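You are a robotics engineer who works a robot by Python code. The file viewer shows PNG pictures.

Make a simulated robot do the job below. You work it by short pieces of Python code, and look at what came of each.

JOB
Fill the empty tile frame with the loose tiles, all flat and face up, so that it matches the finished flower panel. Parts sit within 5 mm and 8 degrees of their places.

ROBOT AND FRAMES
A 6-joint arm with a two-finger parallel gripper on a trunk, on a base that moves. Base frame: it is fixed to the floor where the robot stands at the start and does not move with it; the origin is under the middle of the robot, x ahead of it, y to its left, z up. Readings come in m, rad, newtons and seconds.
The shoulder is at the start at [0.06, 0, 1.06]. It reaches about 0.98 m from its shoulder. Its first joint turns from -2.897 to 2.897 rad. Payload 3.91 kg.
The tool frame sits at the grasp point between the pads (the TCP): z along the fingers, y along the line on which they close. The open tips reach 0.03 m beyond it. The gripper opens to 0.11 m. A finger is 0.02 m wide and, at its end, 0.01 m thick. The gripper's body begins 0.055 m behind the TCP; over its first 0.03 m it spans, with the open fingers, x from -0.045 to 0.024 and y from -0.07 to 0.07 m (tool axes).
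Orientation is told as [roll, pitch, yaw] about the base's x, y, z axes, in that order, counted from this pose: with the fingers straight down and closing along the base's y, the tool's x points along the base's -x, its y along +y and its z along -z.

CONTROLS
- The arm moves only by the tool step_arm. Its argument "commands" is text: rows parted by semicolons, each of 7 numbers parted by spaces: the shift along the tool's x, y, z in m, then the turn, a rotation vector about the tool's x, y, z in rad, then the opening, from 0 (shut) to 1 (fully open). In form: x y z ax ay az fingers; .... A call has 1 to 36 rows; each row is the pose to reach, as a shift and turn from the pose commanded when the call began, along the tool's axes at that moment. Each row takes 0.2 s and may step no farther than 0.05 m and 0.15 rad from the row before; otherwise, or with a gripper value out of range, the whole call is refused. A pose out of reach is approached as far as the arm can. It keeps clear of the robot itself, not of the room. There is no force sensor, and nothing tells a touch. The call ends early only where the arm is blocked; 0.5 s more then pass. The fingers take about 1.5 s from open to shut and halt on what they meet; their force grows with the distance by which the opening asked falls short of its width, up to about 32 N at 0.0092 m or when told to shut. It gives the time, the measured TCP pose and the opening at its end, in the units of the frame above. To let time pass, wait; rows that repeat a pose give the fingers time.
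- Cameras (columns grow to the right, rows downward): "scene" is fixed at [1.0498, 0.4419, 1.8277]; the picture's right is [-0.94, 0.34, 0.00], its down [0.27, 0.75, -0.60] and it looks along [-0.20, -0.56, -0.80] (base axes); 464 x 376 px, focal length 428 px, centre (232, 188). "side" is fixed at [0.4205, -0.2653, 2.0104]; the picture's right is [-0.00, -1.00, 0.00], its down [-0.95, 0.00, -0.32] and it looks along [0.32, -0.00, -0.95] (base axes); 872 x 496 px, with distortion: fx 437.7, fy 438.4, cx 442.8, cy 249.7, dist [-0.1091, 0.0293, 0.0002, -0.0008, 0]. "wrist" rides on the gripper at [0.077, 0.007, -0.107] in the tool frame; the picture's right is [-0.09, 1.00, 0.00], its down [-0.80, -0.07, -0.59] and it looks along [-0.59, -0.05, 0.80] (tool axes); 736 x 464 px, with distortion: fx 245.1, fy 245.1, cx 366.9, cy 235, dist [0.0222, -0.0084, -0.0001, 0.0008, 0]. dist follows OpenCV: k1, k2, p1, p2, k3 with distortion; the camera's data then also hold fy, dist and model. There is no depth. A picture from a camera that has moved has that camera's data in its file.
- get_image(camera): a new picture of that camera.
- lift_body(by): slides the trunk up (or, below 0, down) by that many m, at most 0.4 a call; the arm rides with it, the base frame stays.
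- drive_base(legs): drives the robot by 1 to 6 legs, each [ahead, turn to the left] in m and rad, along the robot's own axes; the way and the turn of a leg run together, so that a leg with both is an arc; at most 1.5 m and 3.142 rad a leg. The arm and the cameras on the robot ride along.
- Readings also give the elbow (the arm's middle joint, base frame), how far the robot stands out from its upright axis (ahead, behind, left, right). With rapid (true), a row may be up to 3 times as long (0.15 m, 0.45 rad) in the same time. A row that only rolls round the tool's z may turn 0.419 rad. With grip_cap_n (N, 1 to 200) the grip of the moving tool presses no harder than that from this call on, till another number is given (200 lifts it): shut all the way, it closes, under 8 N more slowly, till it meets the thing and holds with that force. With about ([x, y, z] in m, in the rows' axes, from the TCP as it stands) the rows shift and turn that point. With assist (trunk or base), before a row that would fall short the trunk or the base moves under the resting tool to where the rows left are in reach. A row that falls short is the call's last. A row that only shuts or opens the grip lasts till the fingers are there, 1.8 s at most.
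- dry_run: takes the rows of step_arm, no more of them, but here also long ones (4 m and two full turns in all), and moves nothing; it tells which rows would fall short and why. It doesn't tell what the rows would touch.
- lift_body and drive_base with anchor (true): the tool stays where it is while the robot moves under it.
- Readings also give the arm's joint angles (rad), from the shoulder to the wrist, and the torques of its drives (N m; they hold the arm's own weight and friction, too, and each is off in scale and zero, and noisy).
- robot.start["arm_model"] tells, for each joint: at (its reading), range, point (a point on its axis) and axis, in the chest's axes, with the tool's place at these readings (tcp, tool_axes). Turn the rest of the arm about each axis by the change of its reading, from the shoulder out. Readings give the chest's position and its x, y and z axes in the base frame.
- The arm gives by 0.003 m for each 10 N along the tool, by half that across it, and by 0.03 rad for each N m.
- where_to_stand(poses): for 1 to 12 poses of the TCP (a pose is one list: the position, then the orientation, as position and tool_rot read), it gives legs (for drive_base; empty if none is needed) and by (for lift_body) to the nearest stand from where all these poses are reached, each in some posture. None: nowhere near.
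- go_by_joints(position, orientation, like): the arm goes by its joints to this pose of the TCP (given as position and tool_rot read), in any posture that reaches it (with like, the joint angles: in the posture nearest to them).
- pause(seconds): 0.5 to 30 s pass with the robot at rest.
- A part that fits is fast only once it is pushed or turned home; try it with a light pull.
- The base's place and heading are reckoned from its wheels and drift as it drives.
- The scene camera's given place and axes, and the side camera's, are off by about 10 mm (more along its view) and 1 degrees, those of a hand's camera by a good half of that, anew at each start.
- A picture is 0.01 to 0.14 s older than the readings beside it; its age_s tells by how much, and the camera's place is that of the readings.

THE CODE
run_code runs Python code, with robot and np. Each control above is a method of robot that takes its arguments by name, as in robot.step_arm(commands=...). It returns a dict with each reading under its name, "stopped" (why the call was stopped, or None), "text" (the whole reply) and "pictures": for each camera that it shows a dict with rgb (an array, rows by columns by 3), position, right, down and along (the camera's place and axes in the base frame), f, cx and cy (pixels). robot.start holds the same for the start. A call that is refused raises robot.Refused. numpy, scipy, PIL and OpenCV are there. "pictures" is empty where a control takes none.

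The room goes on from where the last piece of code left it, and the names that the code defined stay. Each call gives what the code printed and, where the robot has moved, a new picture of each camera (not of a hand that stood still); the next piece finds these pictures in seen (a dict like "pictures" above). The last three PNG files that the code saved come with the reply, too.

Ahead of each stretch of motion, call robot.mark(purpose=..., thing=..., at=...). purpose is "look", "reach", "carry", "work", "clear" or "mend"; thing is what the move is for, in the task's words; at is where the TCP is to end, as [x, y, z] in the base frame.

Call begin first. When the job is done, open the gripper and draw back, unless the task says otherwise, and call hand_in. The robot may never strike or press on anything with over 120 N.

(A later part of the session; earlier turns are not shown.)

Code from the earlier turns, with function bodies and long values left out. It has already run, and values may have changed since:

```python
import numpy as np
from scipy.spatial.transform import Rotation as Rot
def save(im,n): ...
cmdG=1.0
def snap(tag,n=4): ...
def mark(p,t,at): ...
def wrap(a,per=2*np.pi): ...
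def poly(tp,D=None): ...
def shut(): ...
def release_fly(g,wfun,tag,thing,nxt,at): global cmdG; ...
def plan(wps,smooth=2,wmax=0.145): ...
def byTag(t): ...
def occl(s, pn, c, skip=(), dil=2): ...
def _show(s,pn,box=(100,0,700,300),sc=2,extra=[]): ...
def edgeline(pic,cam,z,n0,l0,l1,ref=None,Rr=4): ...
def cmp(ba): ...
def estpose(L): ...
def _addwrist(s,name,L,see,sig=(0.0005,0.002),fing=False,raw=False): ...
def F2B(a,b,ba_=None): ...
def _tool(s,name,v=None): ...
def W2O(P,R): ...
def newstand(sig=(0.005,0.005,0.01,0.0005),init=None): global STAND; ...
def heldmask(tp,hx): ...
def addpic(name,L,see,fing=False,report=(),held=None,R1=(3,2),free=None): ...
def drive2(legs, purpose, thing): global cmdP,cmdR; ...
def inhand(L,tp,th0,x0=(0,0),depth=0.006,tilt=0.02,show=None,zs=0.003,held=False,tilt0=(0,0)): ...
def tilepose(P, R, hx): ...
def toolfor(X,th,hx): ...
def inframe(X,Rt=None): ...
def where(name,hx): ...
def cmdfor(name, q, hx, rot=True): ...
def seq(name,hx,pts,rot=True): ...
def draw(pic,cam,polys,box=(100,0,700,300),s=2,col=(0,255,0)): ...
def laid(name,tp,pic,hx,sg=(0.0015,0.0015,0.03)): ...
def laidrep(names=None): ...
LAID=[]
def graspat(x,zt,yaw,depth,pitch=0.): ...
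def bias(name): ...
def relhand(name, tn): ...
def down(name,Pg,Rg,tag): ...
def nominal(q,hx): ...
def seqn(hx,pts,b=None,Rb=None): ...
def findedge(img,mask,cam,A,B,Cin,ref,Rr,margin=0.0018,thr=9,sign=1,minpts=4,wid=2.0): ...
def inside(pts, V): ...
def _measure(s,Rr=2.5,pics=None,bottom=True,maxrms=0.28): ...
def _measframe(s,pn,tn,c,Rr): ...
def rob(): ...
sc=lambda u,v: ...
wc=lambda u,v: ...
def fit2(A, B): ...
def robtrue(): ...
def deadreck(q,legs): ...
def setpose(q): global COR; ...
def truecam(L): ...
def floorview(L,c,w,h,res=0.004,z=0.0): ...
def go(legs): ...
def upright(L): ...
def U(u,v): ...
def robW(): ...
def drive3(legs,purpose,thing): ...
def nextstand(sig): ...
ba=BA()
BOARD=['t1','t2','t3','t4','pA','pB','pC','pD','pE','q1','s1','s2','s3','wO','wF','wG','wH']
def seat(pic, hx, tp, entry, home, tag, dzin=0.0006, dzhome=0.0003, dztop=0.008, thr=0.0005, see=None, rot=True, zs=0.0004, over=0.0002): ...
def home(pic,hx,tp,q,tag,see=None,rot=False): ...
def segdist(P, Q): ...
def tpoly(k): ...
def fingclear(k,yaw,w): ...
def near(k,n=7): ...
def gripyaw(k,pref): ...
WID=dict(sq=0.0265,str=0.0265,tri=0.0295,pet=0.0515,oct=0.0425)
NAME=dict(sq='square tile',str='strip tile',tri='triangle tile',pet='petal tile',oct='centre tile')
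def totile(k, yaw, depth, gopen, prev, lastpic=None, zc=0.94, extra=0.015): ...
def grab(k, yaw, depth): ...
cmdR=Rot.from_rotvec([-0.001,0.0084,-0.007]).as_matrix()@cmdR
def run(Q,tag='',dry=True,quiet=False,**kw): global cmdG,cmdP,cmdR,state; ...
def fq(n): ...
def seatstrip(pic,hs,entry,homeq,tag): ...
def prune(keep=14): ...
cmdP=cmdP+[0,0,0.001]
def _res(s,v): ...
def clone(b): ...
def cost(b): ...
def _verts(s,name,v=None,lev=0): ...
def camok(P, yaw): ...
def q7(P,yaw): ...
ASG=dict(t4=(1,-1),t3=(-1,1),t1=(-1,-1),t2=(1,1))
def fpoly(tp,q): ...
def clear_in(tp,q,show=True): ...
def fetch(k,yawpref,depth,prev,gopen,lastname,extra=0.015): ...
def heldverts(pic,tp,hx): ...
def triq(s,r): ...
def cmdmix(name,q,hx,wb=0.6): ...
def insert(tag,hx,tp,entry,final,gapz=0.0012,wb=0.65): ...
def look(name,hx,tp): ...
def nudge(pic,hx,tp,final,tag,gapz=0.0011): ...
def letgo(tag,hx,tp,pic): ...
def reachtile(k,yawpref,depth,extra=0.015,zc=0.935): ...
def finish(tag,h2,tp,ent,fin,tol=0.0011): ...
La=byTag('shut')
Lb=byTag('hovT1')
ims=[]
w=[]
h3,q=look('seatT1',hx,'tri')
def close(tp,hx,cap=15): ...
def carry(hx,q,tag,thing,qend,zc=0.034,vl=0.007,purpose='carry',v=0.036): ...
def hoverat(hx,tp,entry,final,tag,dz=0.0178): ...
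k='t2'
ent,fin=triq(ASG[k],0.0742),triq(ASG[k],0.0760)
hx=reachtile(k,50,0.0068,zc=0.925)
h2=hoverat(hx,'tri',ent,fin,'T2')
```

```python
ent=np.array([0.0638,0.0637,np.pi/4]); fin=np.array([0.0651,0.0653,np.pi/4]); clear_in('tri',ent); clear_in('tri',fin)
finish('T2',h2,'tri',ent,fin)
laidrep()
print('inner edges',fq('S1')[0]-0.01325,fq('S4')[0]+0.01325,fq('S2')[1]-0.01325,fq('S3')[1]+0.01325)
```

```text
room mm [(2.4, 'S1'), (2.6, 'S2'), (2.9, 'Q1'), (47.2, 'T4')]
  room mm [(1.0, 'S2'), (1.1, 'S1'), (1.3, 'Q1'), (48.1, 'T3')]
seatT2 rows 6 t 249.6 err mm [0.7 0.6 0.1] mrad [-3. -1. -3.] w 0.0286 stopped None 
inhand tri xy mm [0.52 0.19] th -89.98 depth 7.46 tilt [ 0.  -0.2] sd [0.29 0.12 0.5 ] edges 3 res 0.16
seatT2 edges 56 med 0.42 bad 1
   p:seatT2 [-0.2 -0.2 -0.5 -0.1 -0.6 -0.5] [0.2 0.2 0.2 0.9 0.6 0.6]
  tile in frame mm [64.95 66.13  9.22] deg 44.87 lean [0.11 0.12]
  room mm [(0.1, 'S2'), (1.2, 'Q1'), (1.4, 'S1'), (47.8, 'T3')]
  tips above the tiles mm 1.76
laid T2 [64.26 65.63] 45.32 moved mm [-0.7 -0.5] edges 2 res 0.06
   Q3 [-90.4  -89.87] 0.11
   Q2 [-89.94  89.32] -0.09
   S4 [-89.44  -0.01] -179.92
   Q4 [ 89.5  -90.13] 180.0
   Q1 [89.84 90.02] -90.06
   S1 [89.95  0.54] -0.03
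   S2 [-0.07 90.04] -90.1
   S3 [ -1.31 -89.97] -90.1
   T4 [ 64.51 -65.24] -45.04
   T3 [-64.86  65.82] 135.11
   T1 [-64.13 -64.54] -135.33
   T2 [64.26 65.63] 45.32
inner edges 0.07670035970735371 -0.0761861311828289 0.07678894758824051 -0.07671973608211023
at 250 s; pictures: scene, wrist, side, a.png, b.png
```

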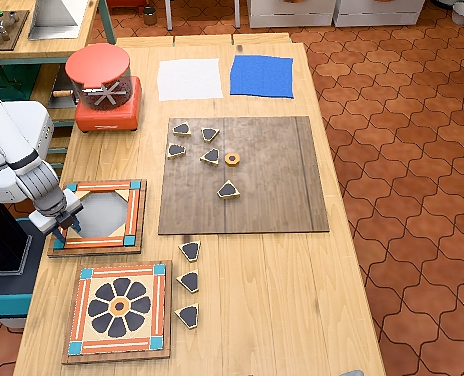

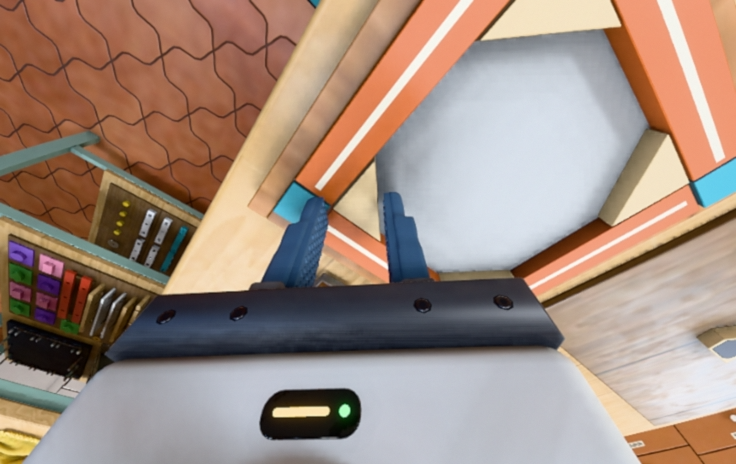

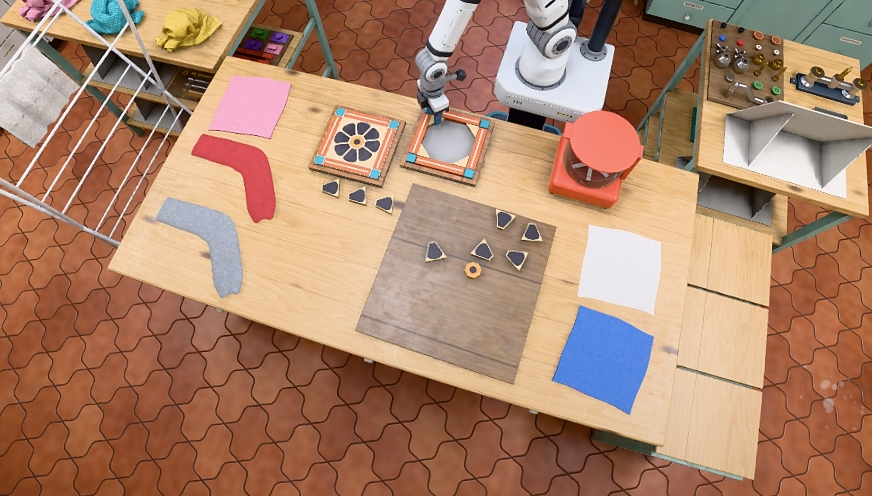

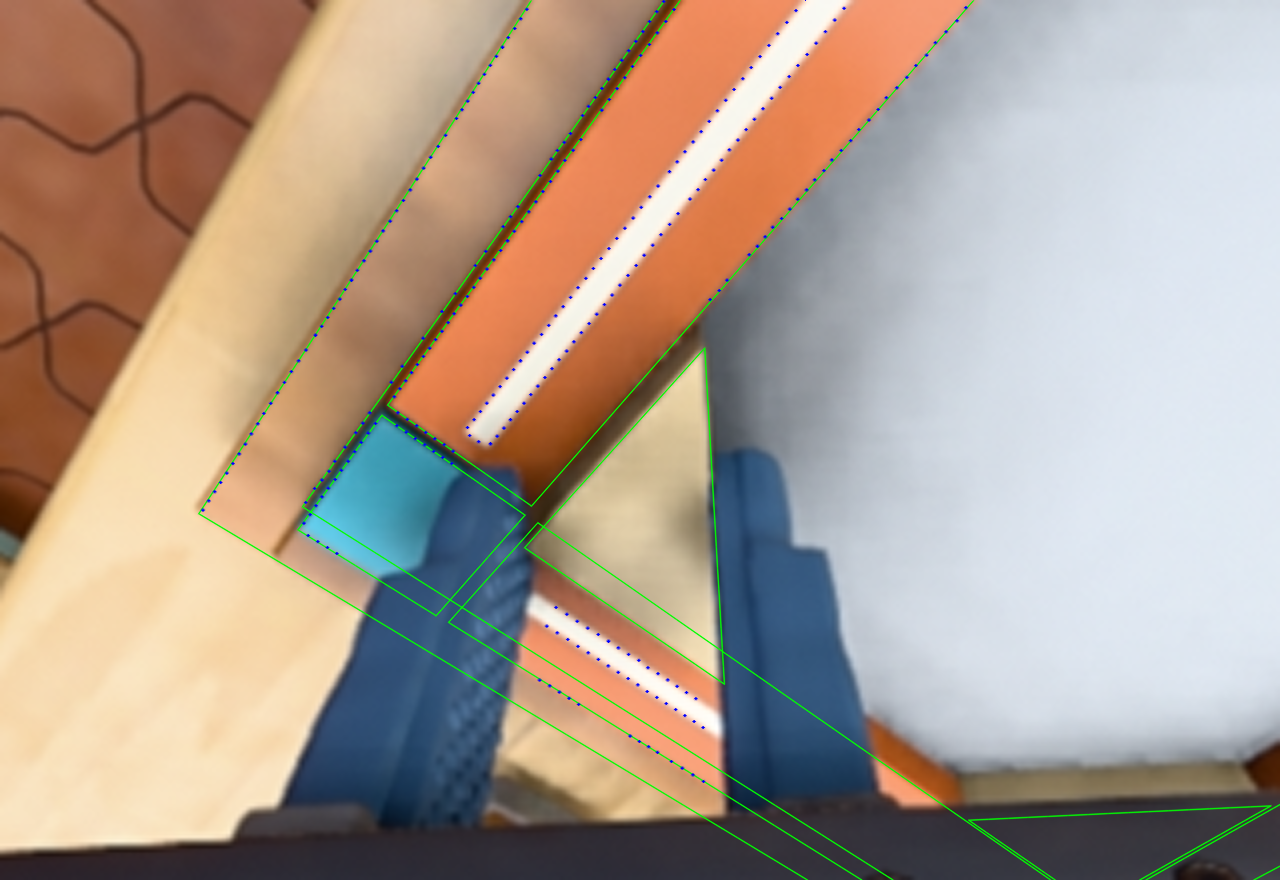

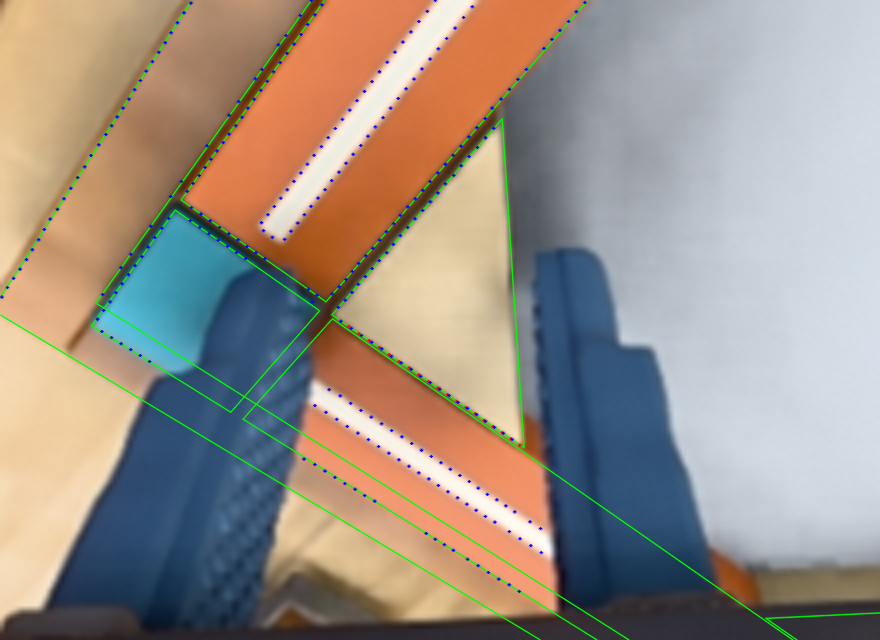

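```python
import inspect
from PIL import Image
r=robot.get_image(camera='side'); im=r['pictures']['side']['rgb']
Image.fromarray(im).save('a.png')
r=robot.get_image(camera='scene'); im2=r['pictures']['scene']['rgb']
Image.fromarray(im2).resize((928,752),Image.LANCZOS).save('b.png')
r=robot.get_image(camera='wrist'); Image.fromarray(r['pictures']['wrist']['rgb']).save('c.png')
for k in BOARD: print(k,np.round(ba.v['t:'+k],4),ba.inst[k])
print(ba.v['fr'] if 'fr' in ba.v else [k for k in ba.v.keys()])
```

```text
pA [ 0.9057 -0.4263 -0.3572] {'type': 'pet', 'zk': 'zb'}
pB [ 0.87   -0.5066  3.0741] {'type': 'pet', 'zk': 'zb'}
pC [ 0.8095 -0.37    0.8223] {'type': 'pet', 'zk': 'zb'}
pD [ 0.7946 -0.4555 -2.0733] {'type': 'pet', 'zk': 'zb'}
pE [ 0.8141 -0.2297 -2.9233] {'type': 'pet', 'zk': 'zb'}
wO [ 0.7585 -0.3378 -0.3459] {'type': 'oct', 'zk': 'zb'}
wF [ 0.9612 -0.0816 -1.6682] {'type': 'pet', 'zk': 'z2'}
wG [ 0.9852  0.0002 -1.4701] {'type': 'pet', 'zk': 'z2'}
wH [ 1.0132  0.0811 -1.5491] {'type': 'pet', 'zk': 'z2'}
['he', 'dim', 'fp', 'pat', 'line', 'fd', 'zb', 'z2', 'zf', 'o3', 't:fr', 't:t1', 't:t2', 't:t3', 't:t4', 't:pA', 't:pB', 't:pC', 't:pD', 't:pE', 't:q1', 't:s1', 't:s2', 't:s3', 't:wO', 't:wF', 't:wG', 't:wH', 't:Q3', 't:Q2', 't:S4', 't:Q4', 't:q1b', 't:Q1', 't:S1', 'o4', 't:S2', 't:S3', 'p:hovert4', 'p:downt4', 'p:hovT4', 'p:seatT4', 't:T4', 'p:openT4', 'p:hovert3', 'p:downt3', 'p:hovT3', 'p:seatT3', 't:T3', 'p:openT3', 'p:hovert1', 'p:downt1', 'p:hovT1', 'p:seatT1', 't:T1', 'p:openT1', 'p:hovert2', 'p:downt2', 'p:hovT2', 'p:seatT2', 't:T2', 'p:openT2']
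at 250 s; pictures: a.png, b.png, c.png
```

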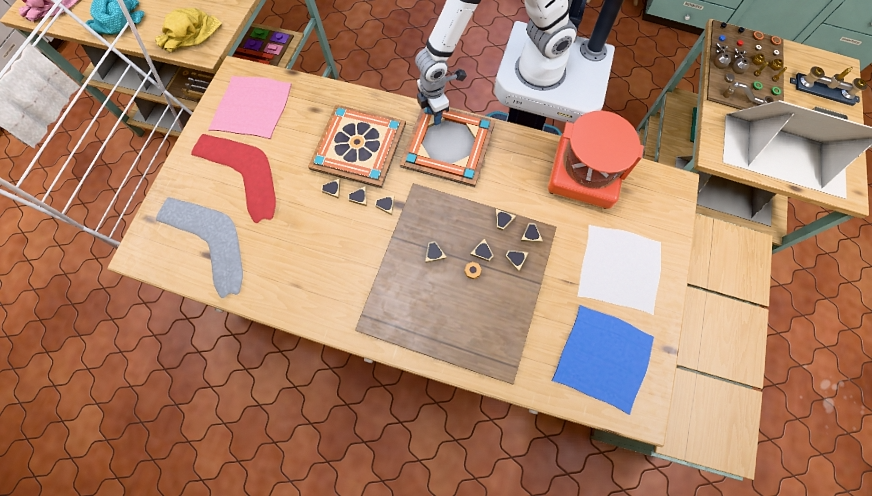

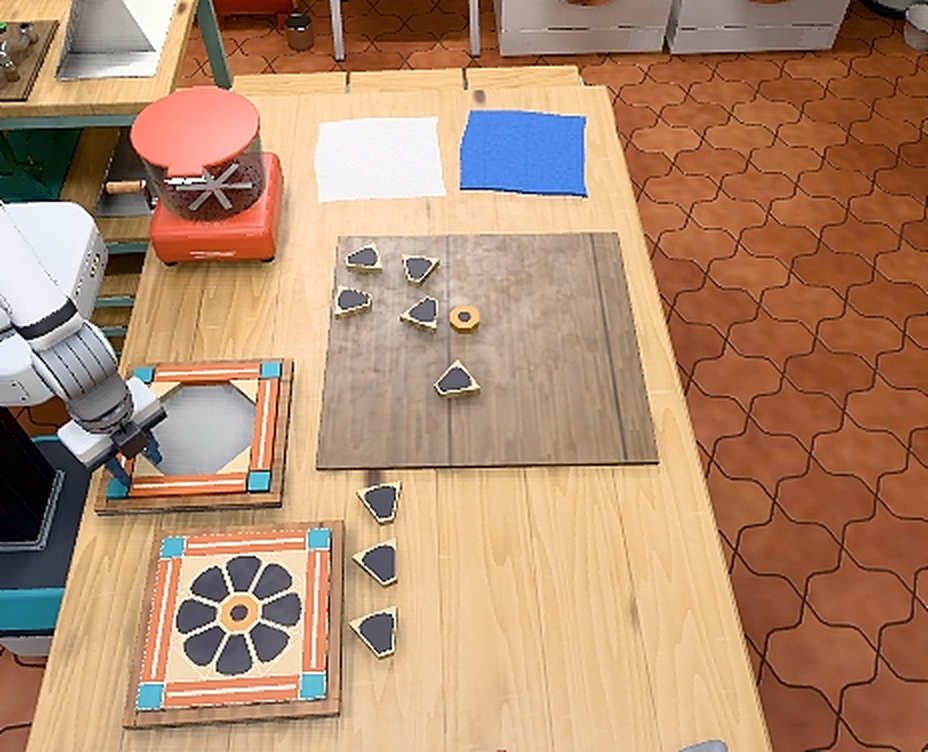

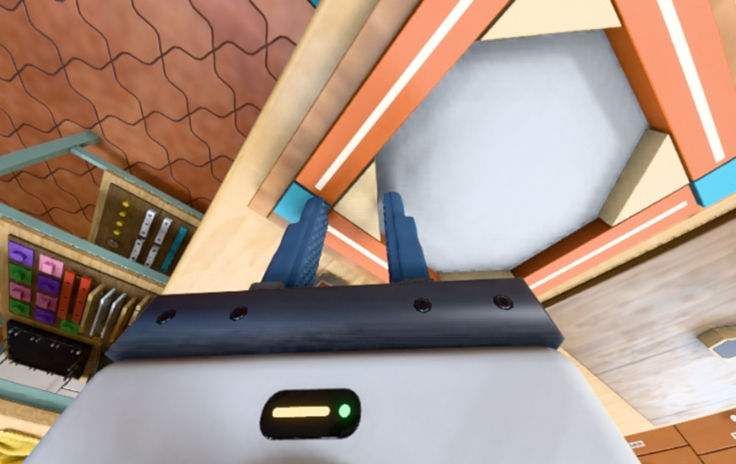

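```python
print(poly('pet')*1000, poly('oct')*1000)
A0,B0=0.00025,0.00005
def petq(s,outer):
    th=s*np.pi/4; r=outer-0.02575
    return np.array([A0+r*np.cos(th),B0+r*np.sin(th),wrap(th)])
for s in range(8):
    print(s,[ (o,round(clear_in('pet',petq(s,o/1000),False),2)) for o in (74.0,74.25,74.8,75.3)])
for o in (74.0,74.25,74.8,75.3):
    print(o,'petal-petal',round(segdist(fpoly('pet',petq(0,o/1000)),fpoly('pet',petq(1,o/1000)))*1000,2),'oct',round(segdist(fpoly('pet',petq(0,o/1000)),fpoly('oct',np.array([A0,B0,0])))*1000,2))
```

```text
[[ 25.7266 -30.0018]
 [ 25.7266  30.0018]
 [-25.7266   8.8405]
 [-25.7266  -8.8405]] [[ 21.2604  -8.8064]
 [ 21.2604   8.8064]
 [  8.8064  21.2604]
 [ -8.8064  21.2604]
 [-21.2604   8.8064]
 [-21.2604  -8.8064]
 [ -8.8064 -21.2604]
 [  8.8064 -21.2604]]
0 [(74.0, np.float64(2.5)), (74.25, np.float64(2.3)), (74.8, np.float64(1.7)), (75.3, np.float64(1.2))]
1 [(74.0, np.float64(2.7)), (74.25, np.float64(2.5)), (74.8, np.float64(1.9)), (75.3, np.float64(1.4))]
2 [(74.0, np.float64(2.8)), (74.25, np.float64(2.5)), (74.8, np.float64(2.0)), (75.3, np.float64(1.5))]
3 [(74.0, np.float64(3.0)), (74.25, np.float64(2.8)), (74.8, np.float64(2.5)), (75.3, np.float64(2.1))]
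4 [(74.0, np.float64(2.5)), (74.25, np.float64(2.2)), (74.8, np.float64(1.7)), (75.3, np.float64(1.2))]
5 [(74.0, np.float64(2.3)), (74.25, np.float64(2.0)), (74.8, np.float64(1.5)), (75.3, np.float64(1.0))]
6 [(74.0, np.float64(2.8)), (74.25, np.float64(2.6)), (74.8, np.float64(2.0)), (75.3, np.float64(1.5))]
7 [(74.0, np.float64(2.8)), (74.25, np.float64(2.6)), (74.8, np.float64(2.0)), (75.3, np.float64(1.5))]
74.0 petal-petal 0.9 oct 1.26
74.25 petal-petal 1.09 oct 1.51
74.8 petal-petal 1.52 oct 2.06
75.3 petal-petal 1.9 oct 2.56
at 250 s; pictures: none, as the robot has not moved
```

```python
from scipy.optimize import minimize
def best_entry(tp,fin,cap=2.8):
    Ps=[fpoly(ba.inst[n]['type'],fq(n)) for n in LAID]
    Ps=[P for P in Ps if segdist(fpoly(tp,fin),P)<0.01]
    best=None
    for da in np.arange(-3,3.01,0.2):
        for db in np.arange(-3,3.01,0.2):
            q=fin+[da/1000,db/1000,0]; c=min(segdist(fpoly(tp,q),P) for P in Ps)*1000
            s=min(c,cap)-0.08*np.hypot(da,db)
            if best is None or s>best[0]: best=(s,q,c)
    print('final',np.round(fin[:2]*1000,2),'room',clear_in(tp,fin,False),'entry',np.round(best[1][:2]*1000,2),'room',round(best[2],2))
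    return best[1]
def petfin(s,tang=0.,gap=1.05,maxo=75.7):
    th=s*np.pi/4; t=np.array([-np.sin(th),np.cos(th),0])*tang/1000
    outer=[n for n in LAID if ba.inst[n]['type'] in('str','tri')]
    for o in np.arange(maxo,73.5,-0.05):
        q=petq(s,o/1000)+t
        if min(segdist(fpoly('pet',q),fpoly(ba.inst[n]['type'],fq(n))) for n in outer)*1000>=gap: break
    print('slot',s,'outer',round(o,2)); return q
fin=petfin(1,0.7); ent=best_entry('pet',fin)
hx=reachtile('pA',70,0.0066,zc=0.925)
P1,R1=nominal((ent[0],ent[1],0.0178,ent[2]),hx); print('turn deg',np.degrees(Rot.from_matrix(R1@cmdR.T).as_rotvec()))
h2=hoverat(hx,'pet',ent,fin,'PA')
```

```text
slot 1 outer 75.65
final [35.04 35.83] room 1.1 entry [33.84 34.43] room 2.91
hoverpA rows 15 t 253.6 err mm [ 0.2 -0.8  1.1] mrad [0. 1. 2.] w 0.0665 stopped None ([-0.033, 0.595, 0.0, 1.838, 0.002, 0.709, 1.655], [-0.485, 0.125])
hoverpA edges 63 med 0.34 bad 0
   p:hoverpA [-0.1 -0.2 -0.1 -1.6 -0.3  0.8] [0.2 0.2 0.2 0.9 0.7 0.7]
downpA rows 4 t 254.8 err mm [-0.2 -0.  -0.9] mrad [0. 1. 5.] w 0.0665 stopped None 
downpA edges 59 med 0.31 bad 0
   p:downpA [ 0.   0.1  0.1  0.  -1.3  0.9] [0.2 0.2 0.2 0.9 0.9 0.8]
  before closing mm [ 0.08 -0.41  7.71] deg [-90.39   0.02  -0.04]
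shut rows 1 t 256.4 err mm [-0.4  0.1 -2. ] mrad [-5. -2. -0.] w 0.0514 stopped None 
inhand pet xy mm [0.64 0.07] th -90.14 depth 7.61 tilt [-0. -0.] sd [0.14 0.07 0.24] edges 13 res 0.18
turn deg [ 0.0187  0.0173 49.0874]
hovPA rows 19 t 260.5 err mm [0.4 0.1 1.5] mrad [ 4.  1. -1.] w 0.0511 stopped None ([0.698, 0.346, 0.0, 2.309, 0.0, 0.483, 0.075], [-0.485, 0.125])
inhand pet xy mm [0.73 0.08] th -90.22 depth 7.57 tilt [-0.  -0.1] sd [0.13 0.07 0.22] edges 12 res 0.19
hovPA edges 65 med 0.5 bad 3
   p:hovPA [-0.3  0.4 -0.4 -1.8 -0.2 -0.4] [0.2 0.2 0.2 1.  0.6 0.6]
  tile in frame mm [34.26 35.81 18.21] deg 44.8 lean [ 0.11 -0.21]
  room mm [(1.6, 'S2'), (1.7, 'T2'), (3.2, 'S1'), (33.4, 'Q1')]
at 261 s; pictures: scene, wrist, side, a.png
```

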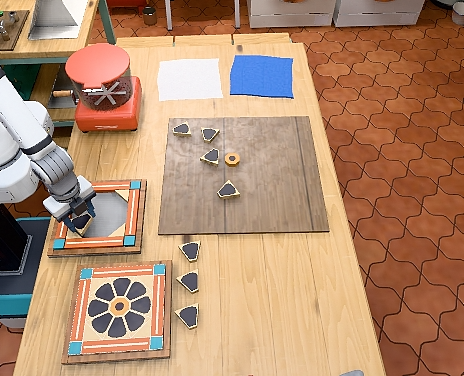

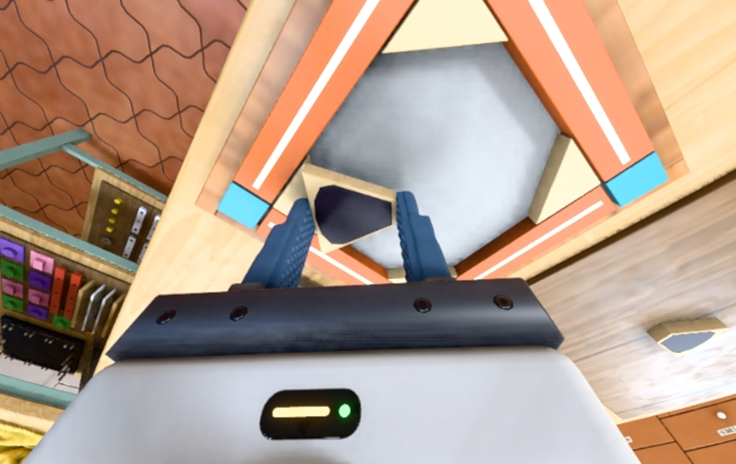

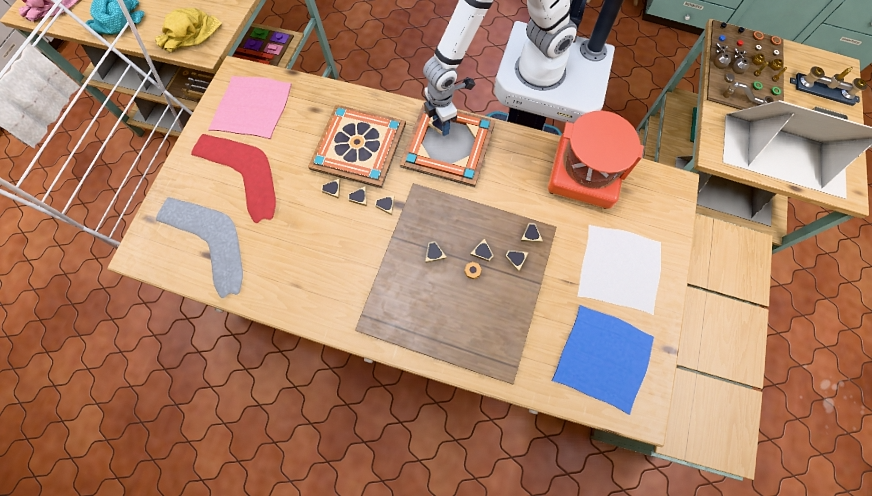

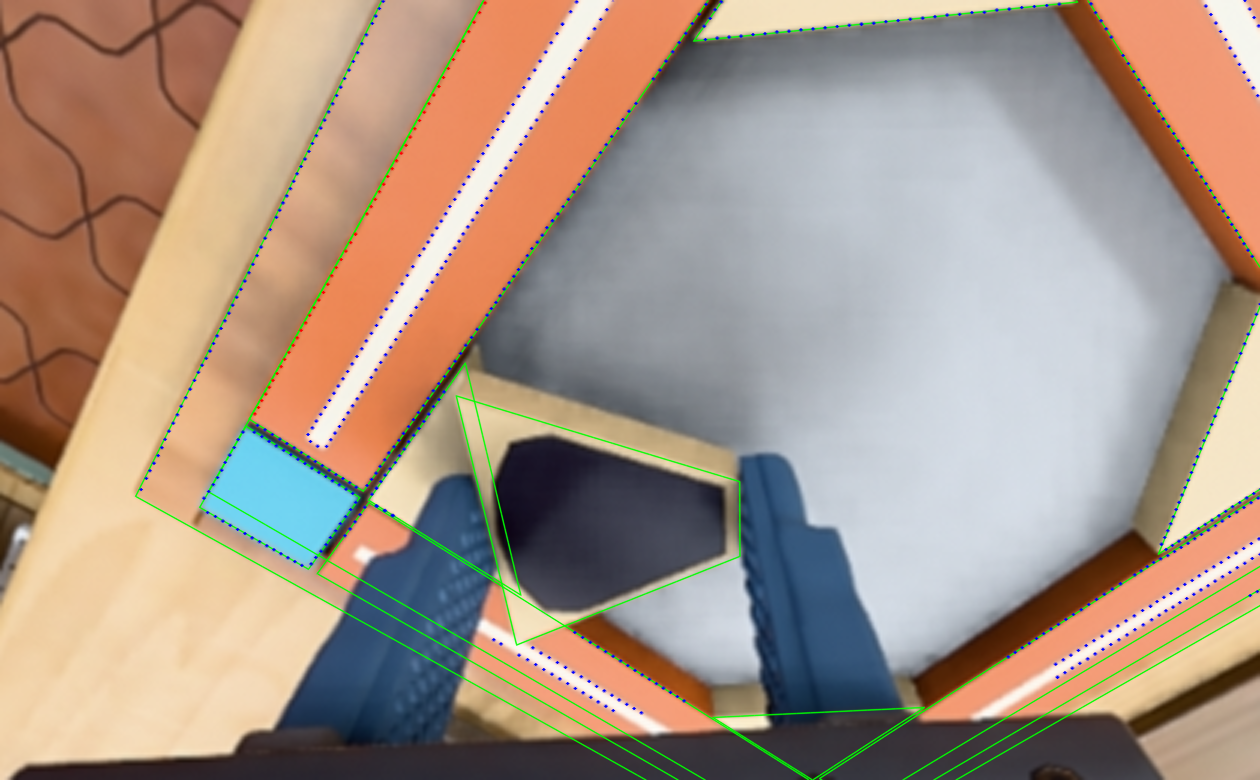

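```python
finish('PA',h2,'pet',ent,fin)
```

```text
seatPA rows 6 t 262.1 err mm [ 0.1 -1.1  0.5] mrad [ 5.  2. -2.] w 0.0511 stopped None 
inhand pet xy mm [0.74 0.08] th -90.19 depth 7.56 tilt [-0.  -0.2] sd [0.17 0.07 0.3 ] edges 11 res 0.21
seatPA edges 62 med 0.49 bad 3
   p:seatPA [ 0.  -0.1  0.  -2.6 -0.  -0.5] [0.1 0.2 0.1 0.9 0.6 0.6]
  tile in frame mm [35.16 34.86  8.76] deg 44.85 lean [ 0.15 -0.27]
  room mm [(1.8, 'T2'), (2.4, 'S1'), (2.6, 'S2'), (33.5, 'Q1')]
  tips above the tiles mm 1.2
laid PA [35.42 34.47] 45.0 moved mm [ 0.26 -0.39] edges 9 res 0.21
at 263 s; pictures: scene, wrist, side, a.png, b.png
```

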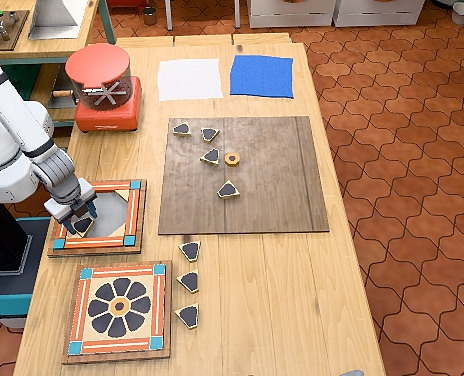

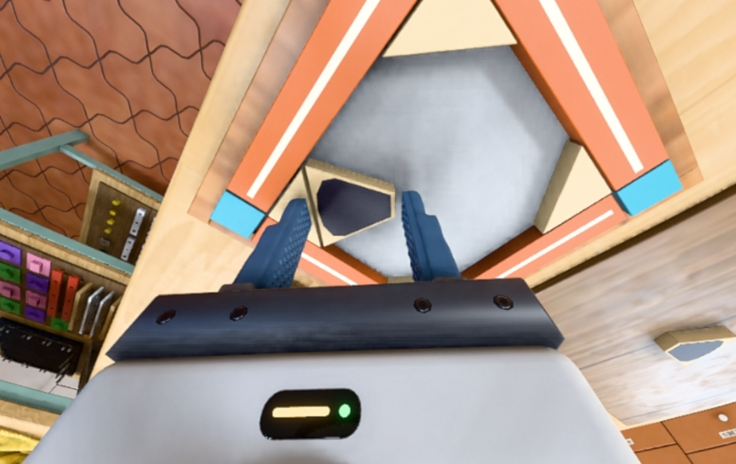

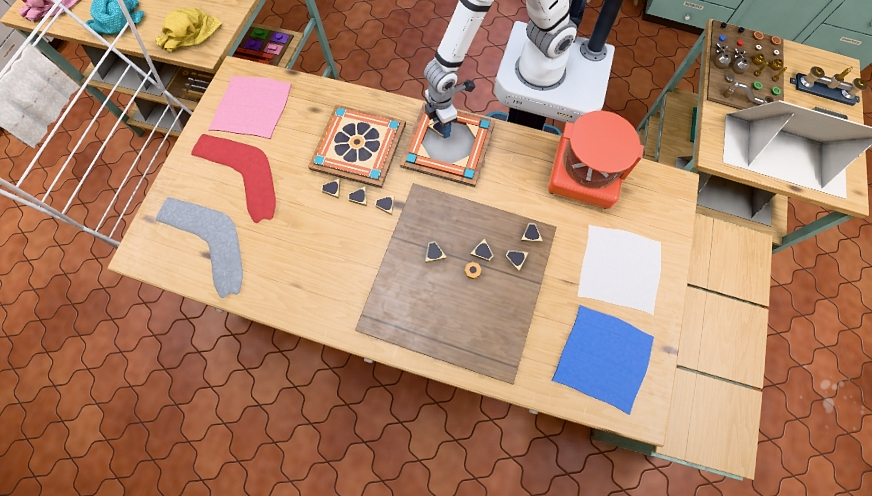

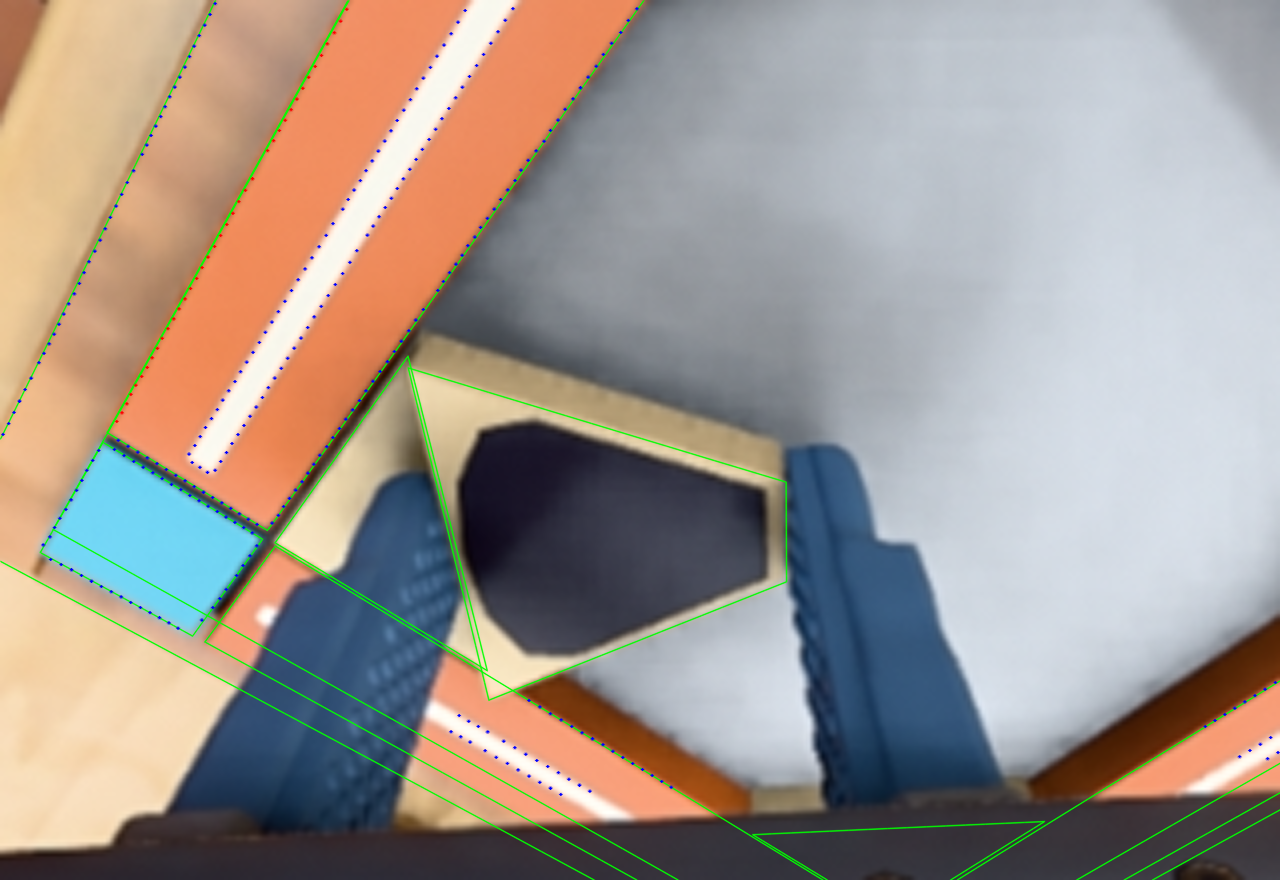

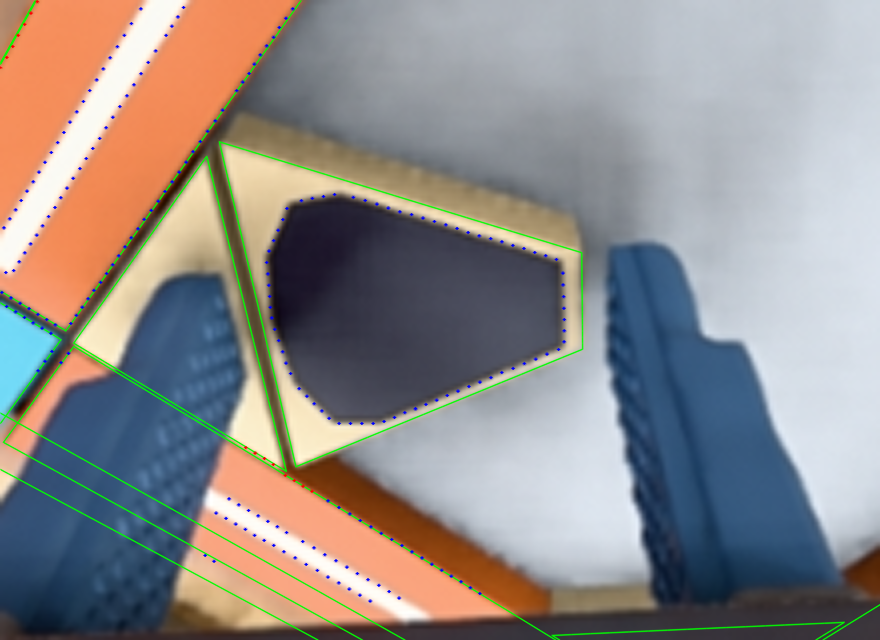

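```python
def petnext(s,prev,joint=1.6,maxo=75.7,lim=1.3):
    best=None
    for t in np.arange(-lim,lim+0.01,0.1):
        th=s*np.pi/4; q=petq(s,0.0755)+np.array([-np.sin(th),np.cos(th),0])*t/1000
        d=segdist(fpoly('pet',q),fpoly('pet',fq(prev)))*1000
        if best is None or abs(d-joint)<best[0]: best=(abs(d-joint),t)
    print('tang',round(best[1],2)); return petfin(s,best[1],maxo=maxo)
fin=petnext(2,'PA'); ent=best_entry('pet',fin)
hx=reachtile('pC',137,0.0060,zc=0.925)
P1,R1=nominal((ent[0],ent[1],0.0178,ent[2]),hx); print('turn deg',np.degrees(Rot.from_matrix(R1@cmdR.T).as_rotvec()))
h2=hoverat(hx,'pet',ent,fin,'PC')
```

```text
tang -0.8
slot 2 outer 75.7
final [ 1.05 50.  ] room 1.2 entry [-0.95 48.2 ] room 2.83
hoverpC rows 15 t 266.4 err mm [-0.1 -1.4 -1.1] mrad [1. 2. 1.] w 0.0661 stopped None ([0.01, 0.812, 0.0, 1.415, 0.0, 0.913, 0.435], [-0.485, 0.125])
hoverpC edges 48 med 0.27 bad 0
   p:hoverpC [-0.   0.5 -0.1  2.1  1.1  0.8] [0.2 0.2 0.2 1.  1.4 0.7]
downpC rows 4 t 267.5 err mm [0.2 0.7 0.7] mrad [1. 2. 1.] w 0.0661 stopped None 
downpC edges 43 med 0.26 bad 0
   p:downpC [-0.8 -0.4 -0.9  0.8  1.   1. ] [0.2 0.2 0.2 1.  1.3 0.8]
  before closing mm [-0.69  0.25  5.63] deg [-90.11   0.01   0.15]
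shut rows 1 t 269.1 err mm [0.6 0.2 1.1] mrad [1. 2. 1.] w 0.0511 stopped None 
inhand pet xy mm [-0.8   0.09] th -90.15 depth 4.85 tilt [-0.   0.4] sd [0.14 0.07 0.25] edges 13 res 0.29
turn deg [-0.0043 -0.0242 26.3274]
hovPC rows 20 t 273.4 err mm [-1.1  1.  -1.5] mrad [-6.  1. -2.] w 0.0511 stopped None ([0.665, 0.405, 0.0, 2.19, 0.005, 0.552, -0.682], [-0.485, 0.125])
inhand pet xy mm [-0.68  0.1 ] th -90.16 depth 4.72 tilt [-0.   0.2] sd [0.14 0.09 0.25] edges 12 res 0.22
hovPC edges 65 med 0.41 bad 3
   p:hovPC [ 0.5 -0.8  0.4  0.2 -0.5  0.8] [0.2 0.2 0.2 0.9 0.8 0.6]
  tile in frame mm [-1.52 47.74 17.26] deg 89.91 lean [-0.33  0.33]
  room mm [(2.8, 'T3'), (3.2, 'S2'), (3.5, 'PA'), (5.2, 'T2')]
at 273 s; pictures: scene, wrist, side, a.png
```

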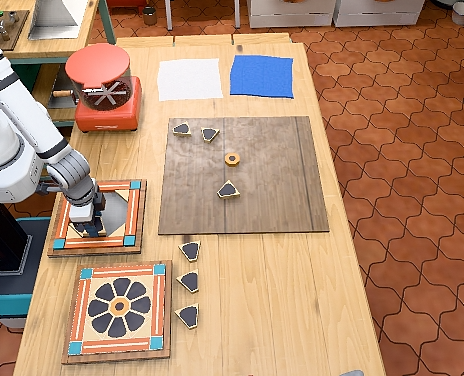

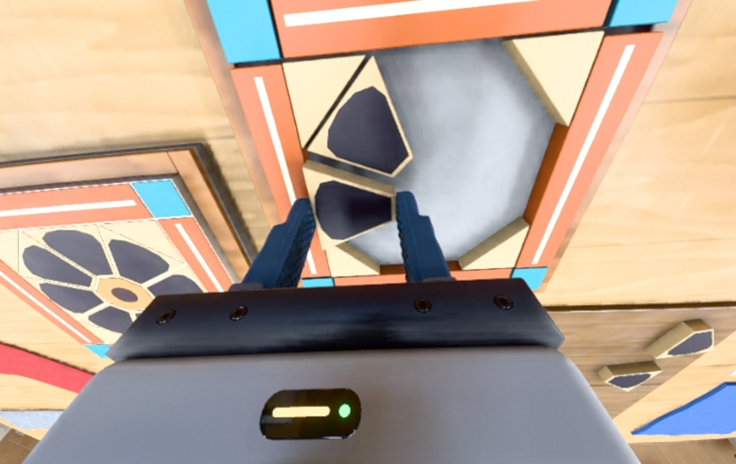

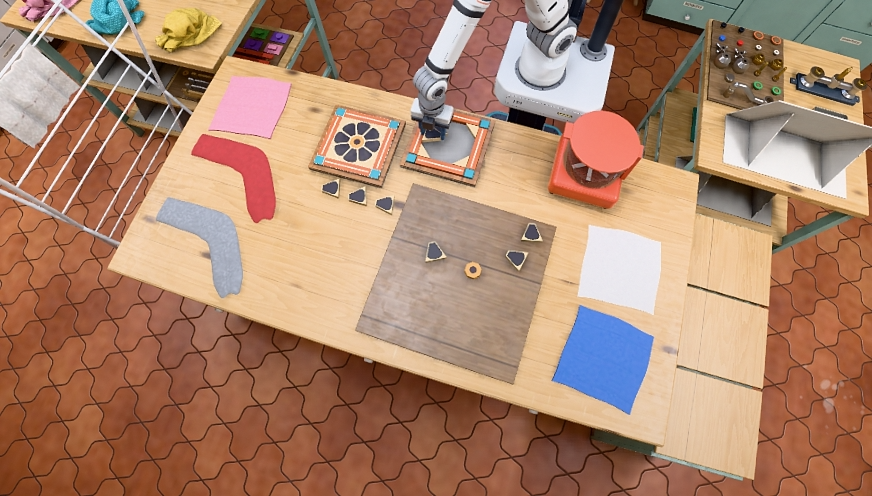

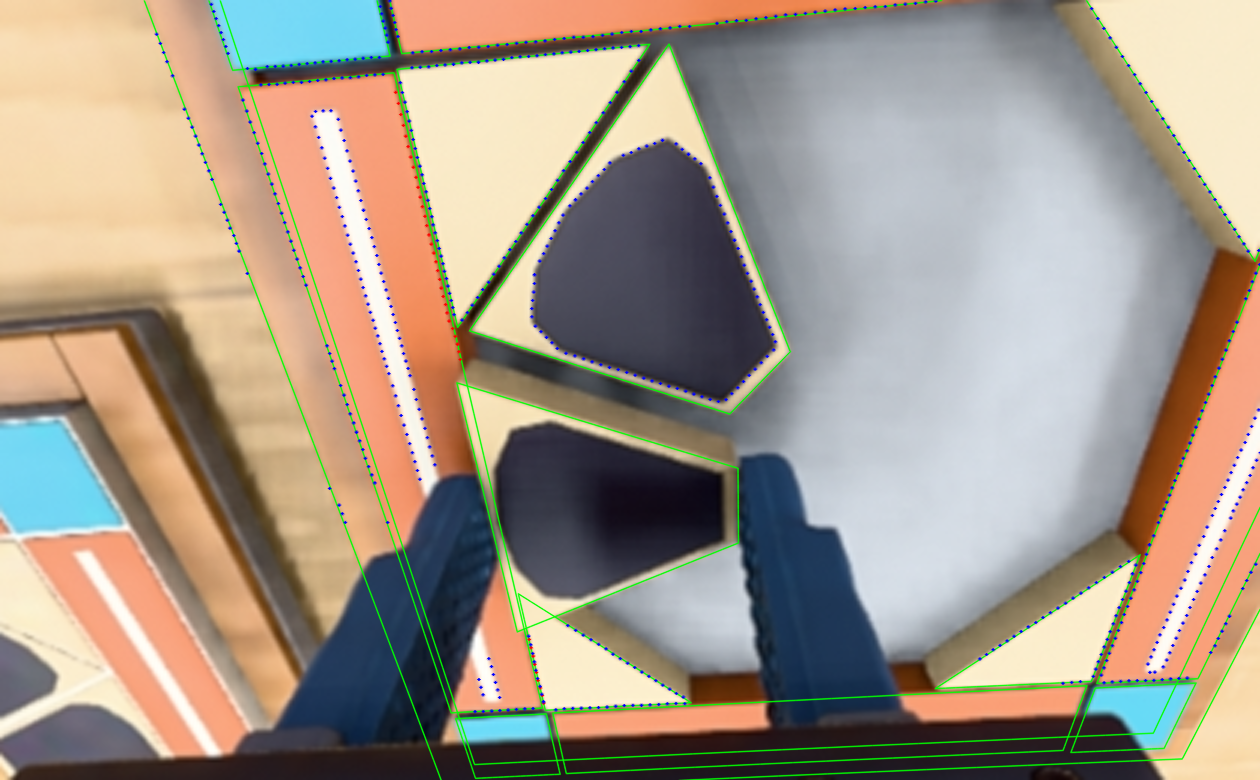

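```python
finish('PC',h2,'pet',ent,fin)
```

```text
seatPC rows 7 t 275.1 err mm [-0.2 -0.   1. ] mrad [-2. -5. -0.] w 0.0511 stopped None 
inhand pet xy mm [-0.49  0.01] th -90.09 depth 4.37 tilt [-0. -0.] sd [0.21 0.12 0.39] edges 12 res 0.27
seatPC edges 62 med 0.36 bad 3
   p:seatPC [ 0.5 -0.5 -0.5  2.1 -1.1 -0.2] [0.2 0.2 0.2 0.8 0.7 0.6]
  tile in frame mm [ 0.79 50.01  6.09] deg 89.96 lean [-0.22 -0.25]
  room mm [(1.0, 'S2'), (2.3, 'PA'), (2.4, 'T2'), (3.3, 'T3')]
  tips above the tiles mm 1.72
laid PC [ 1.38 50.34] 90.35 moved mm [0.6  0.32] edges 8 res 0.15
at 276 s; pictures: scene, wrist, side, a.png, b.png
```

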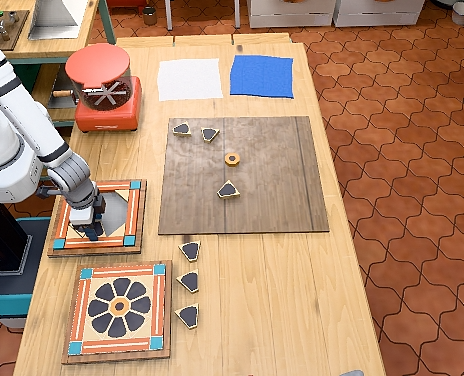

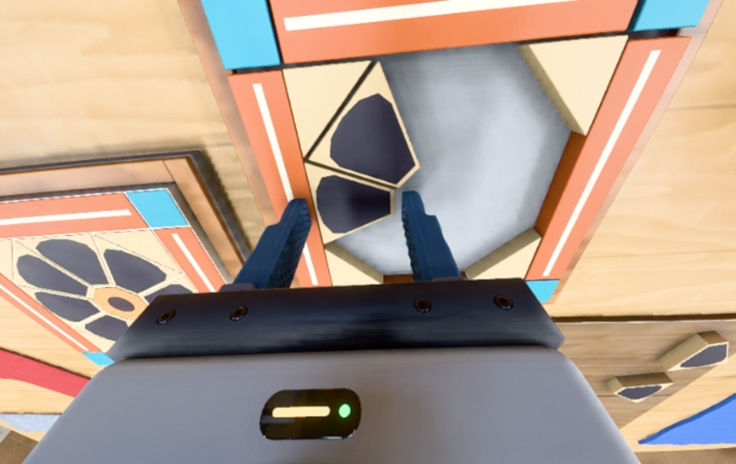

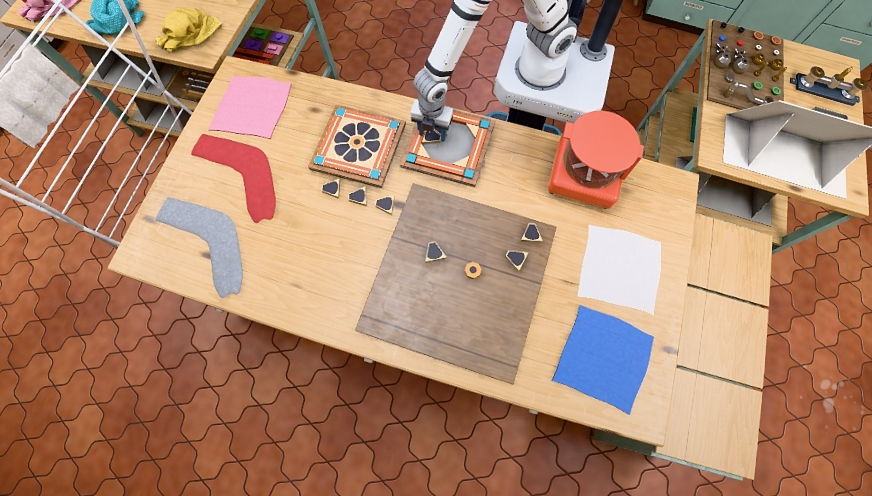

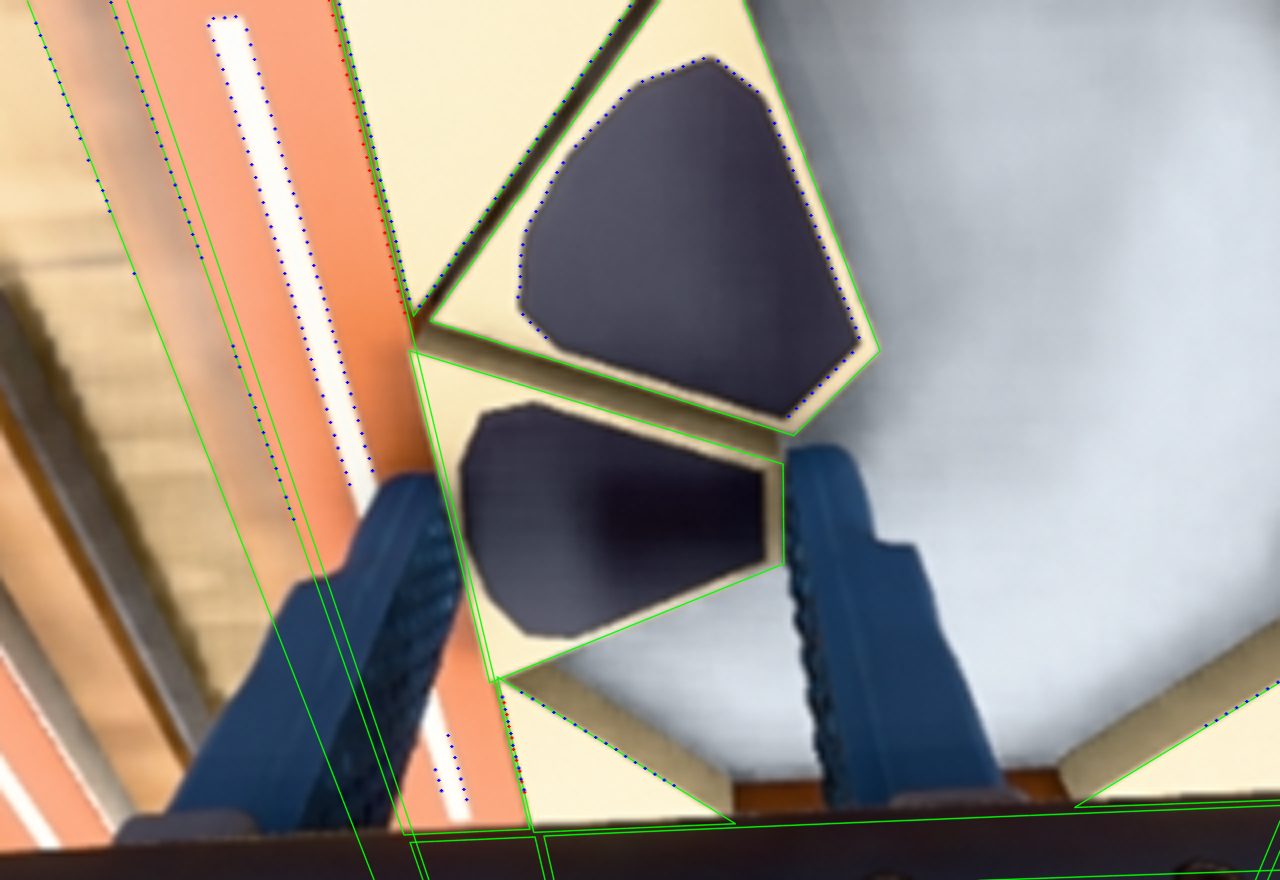

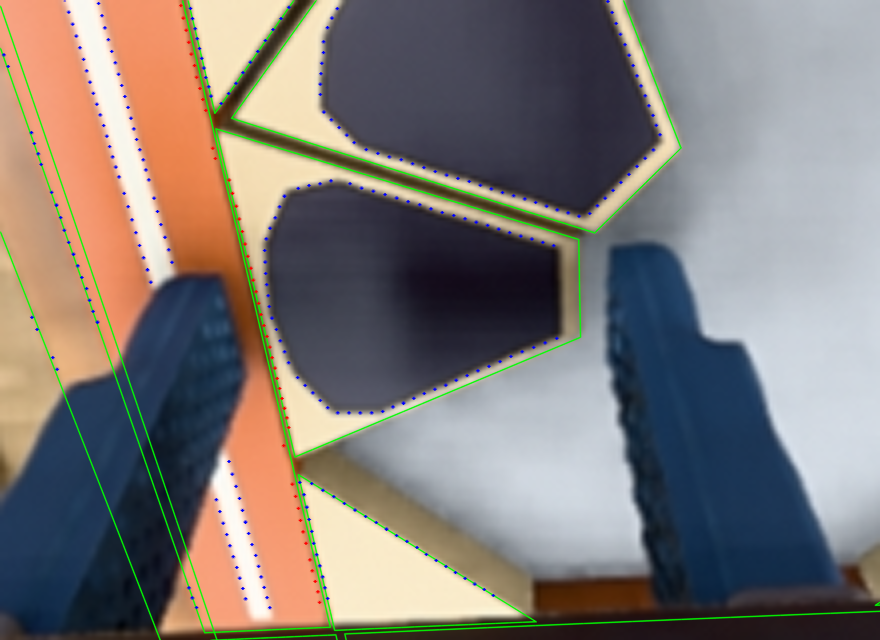

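```python
fin=petnext(3,'PC',joint=1.8,lim=0.9); ent=best_entry('pet',fin)
hx=reachtile('pB',85,0.0066,zc=0.925)
P1,R1=nominal((ent[0],ent[1],0.0178,ent[2]),hx); print('turn deg',np.degrees(Rot.from_matrix(R1@cmdR.T).as_rotvec()))
h2=hoverat(hx,'pet',ent,fin,'PB')
```

```text
tang -0.9
slot 3 outer 75.7
final [-34.43  36.01] room 1.4 entry [-33.63  33.61] room 2.8
hoverpB rows 16 t 279.6 err mm [-2.2 -3.  -1. ] mrad [ 1. -3. -1.] w 0.0662 stopped None ([-0.199, 0.637, 0.0, 1.761, -0.003, 0.745, 1.538], [-0.485, 0.125])
hoverpB edges 33 med 0.48 bad 1
   p:hoverpB [-0.8  0.3  0.1 -1.6  1.1  0.7] [0.2 0.2 0.2 1.5 0.6 0.7]
downpB rows 4 t 280.8 err mm [-0.6 -1.9  0.9] mrad [ 1. -3. -1.] w 0.0662 stopped None 
downpB edges 22 med 0.25 bad 0
   p:downpB [ 0.1  0.7  0.4  0.2 -0.7  0.3] [0.2 0.2 0.2 1.8 1.5 1.2]
  before closing mm [-1.19  0.92  5.64] deg [90.05  0.19  0.08]
shut rows 1 t 282.3 err mm [-1.  -1.6  0.7] mrad [ 1. -5. -1.] w 0.0512 stopped None 
inhand pet xy mm [-0.75  0.19] th 89.99 depth 5.48 tilt [0.1 0.3] sd [0.14 0.05 0.25] edges 13 res 0.2
turn deg [  0.0121   0.0499 -57.7513]
hovPB rows 20 t 286.6 err mm [ 1.7  1.  -0.3] mrad [-0.  1.  5.] w 0.0509 stopped None ([0.597, 0.433, 0.0, 2.142, 0.0, 0.565, 1.74], [-0.485, 0.125])
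inhand pet xy mm [-0.69  0.17] th 90.02 depth 5.28 tilt [0.1 0.2] sd [0.13 0.05 0.22] edges 13 res 0.22
hovPB edges 84 med 0.62 bad 4
   p:hovPB [-0.2  0.3  0.4  2.6  2.   0.9] [0.2 0.2 0.1 0.7 0.8 0.6]
  tile in frame mm [-33.53  35.28  17.36] deg 135.32 lean [ 0.38 -0.06]
  room mm [(1.8, 'PC'), (2.2, 'S2'), (2.8, 'T3'), (3.6, 'S4')]
at 287 s; pictures: scene, wrist, side, a.png
```

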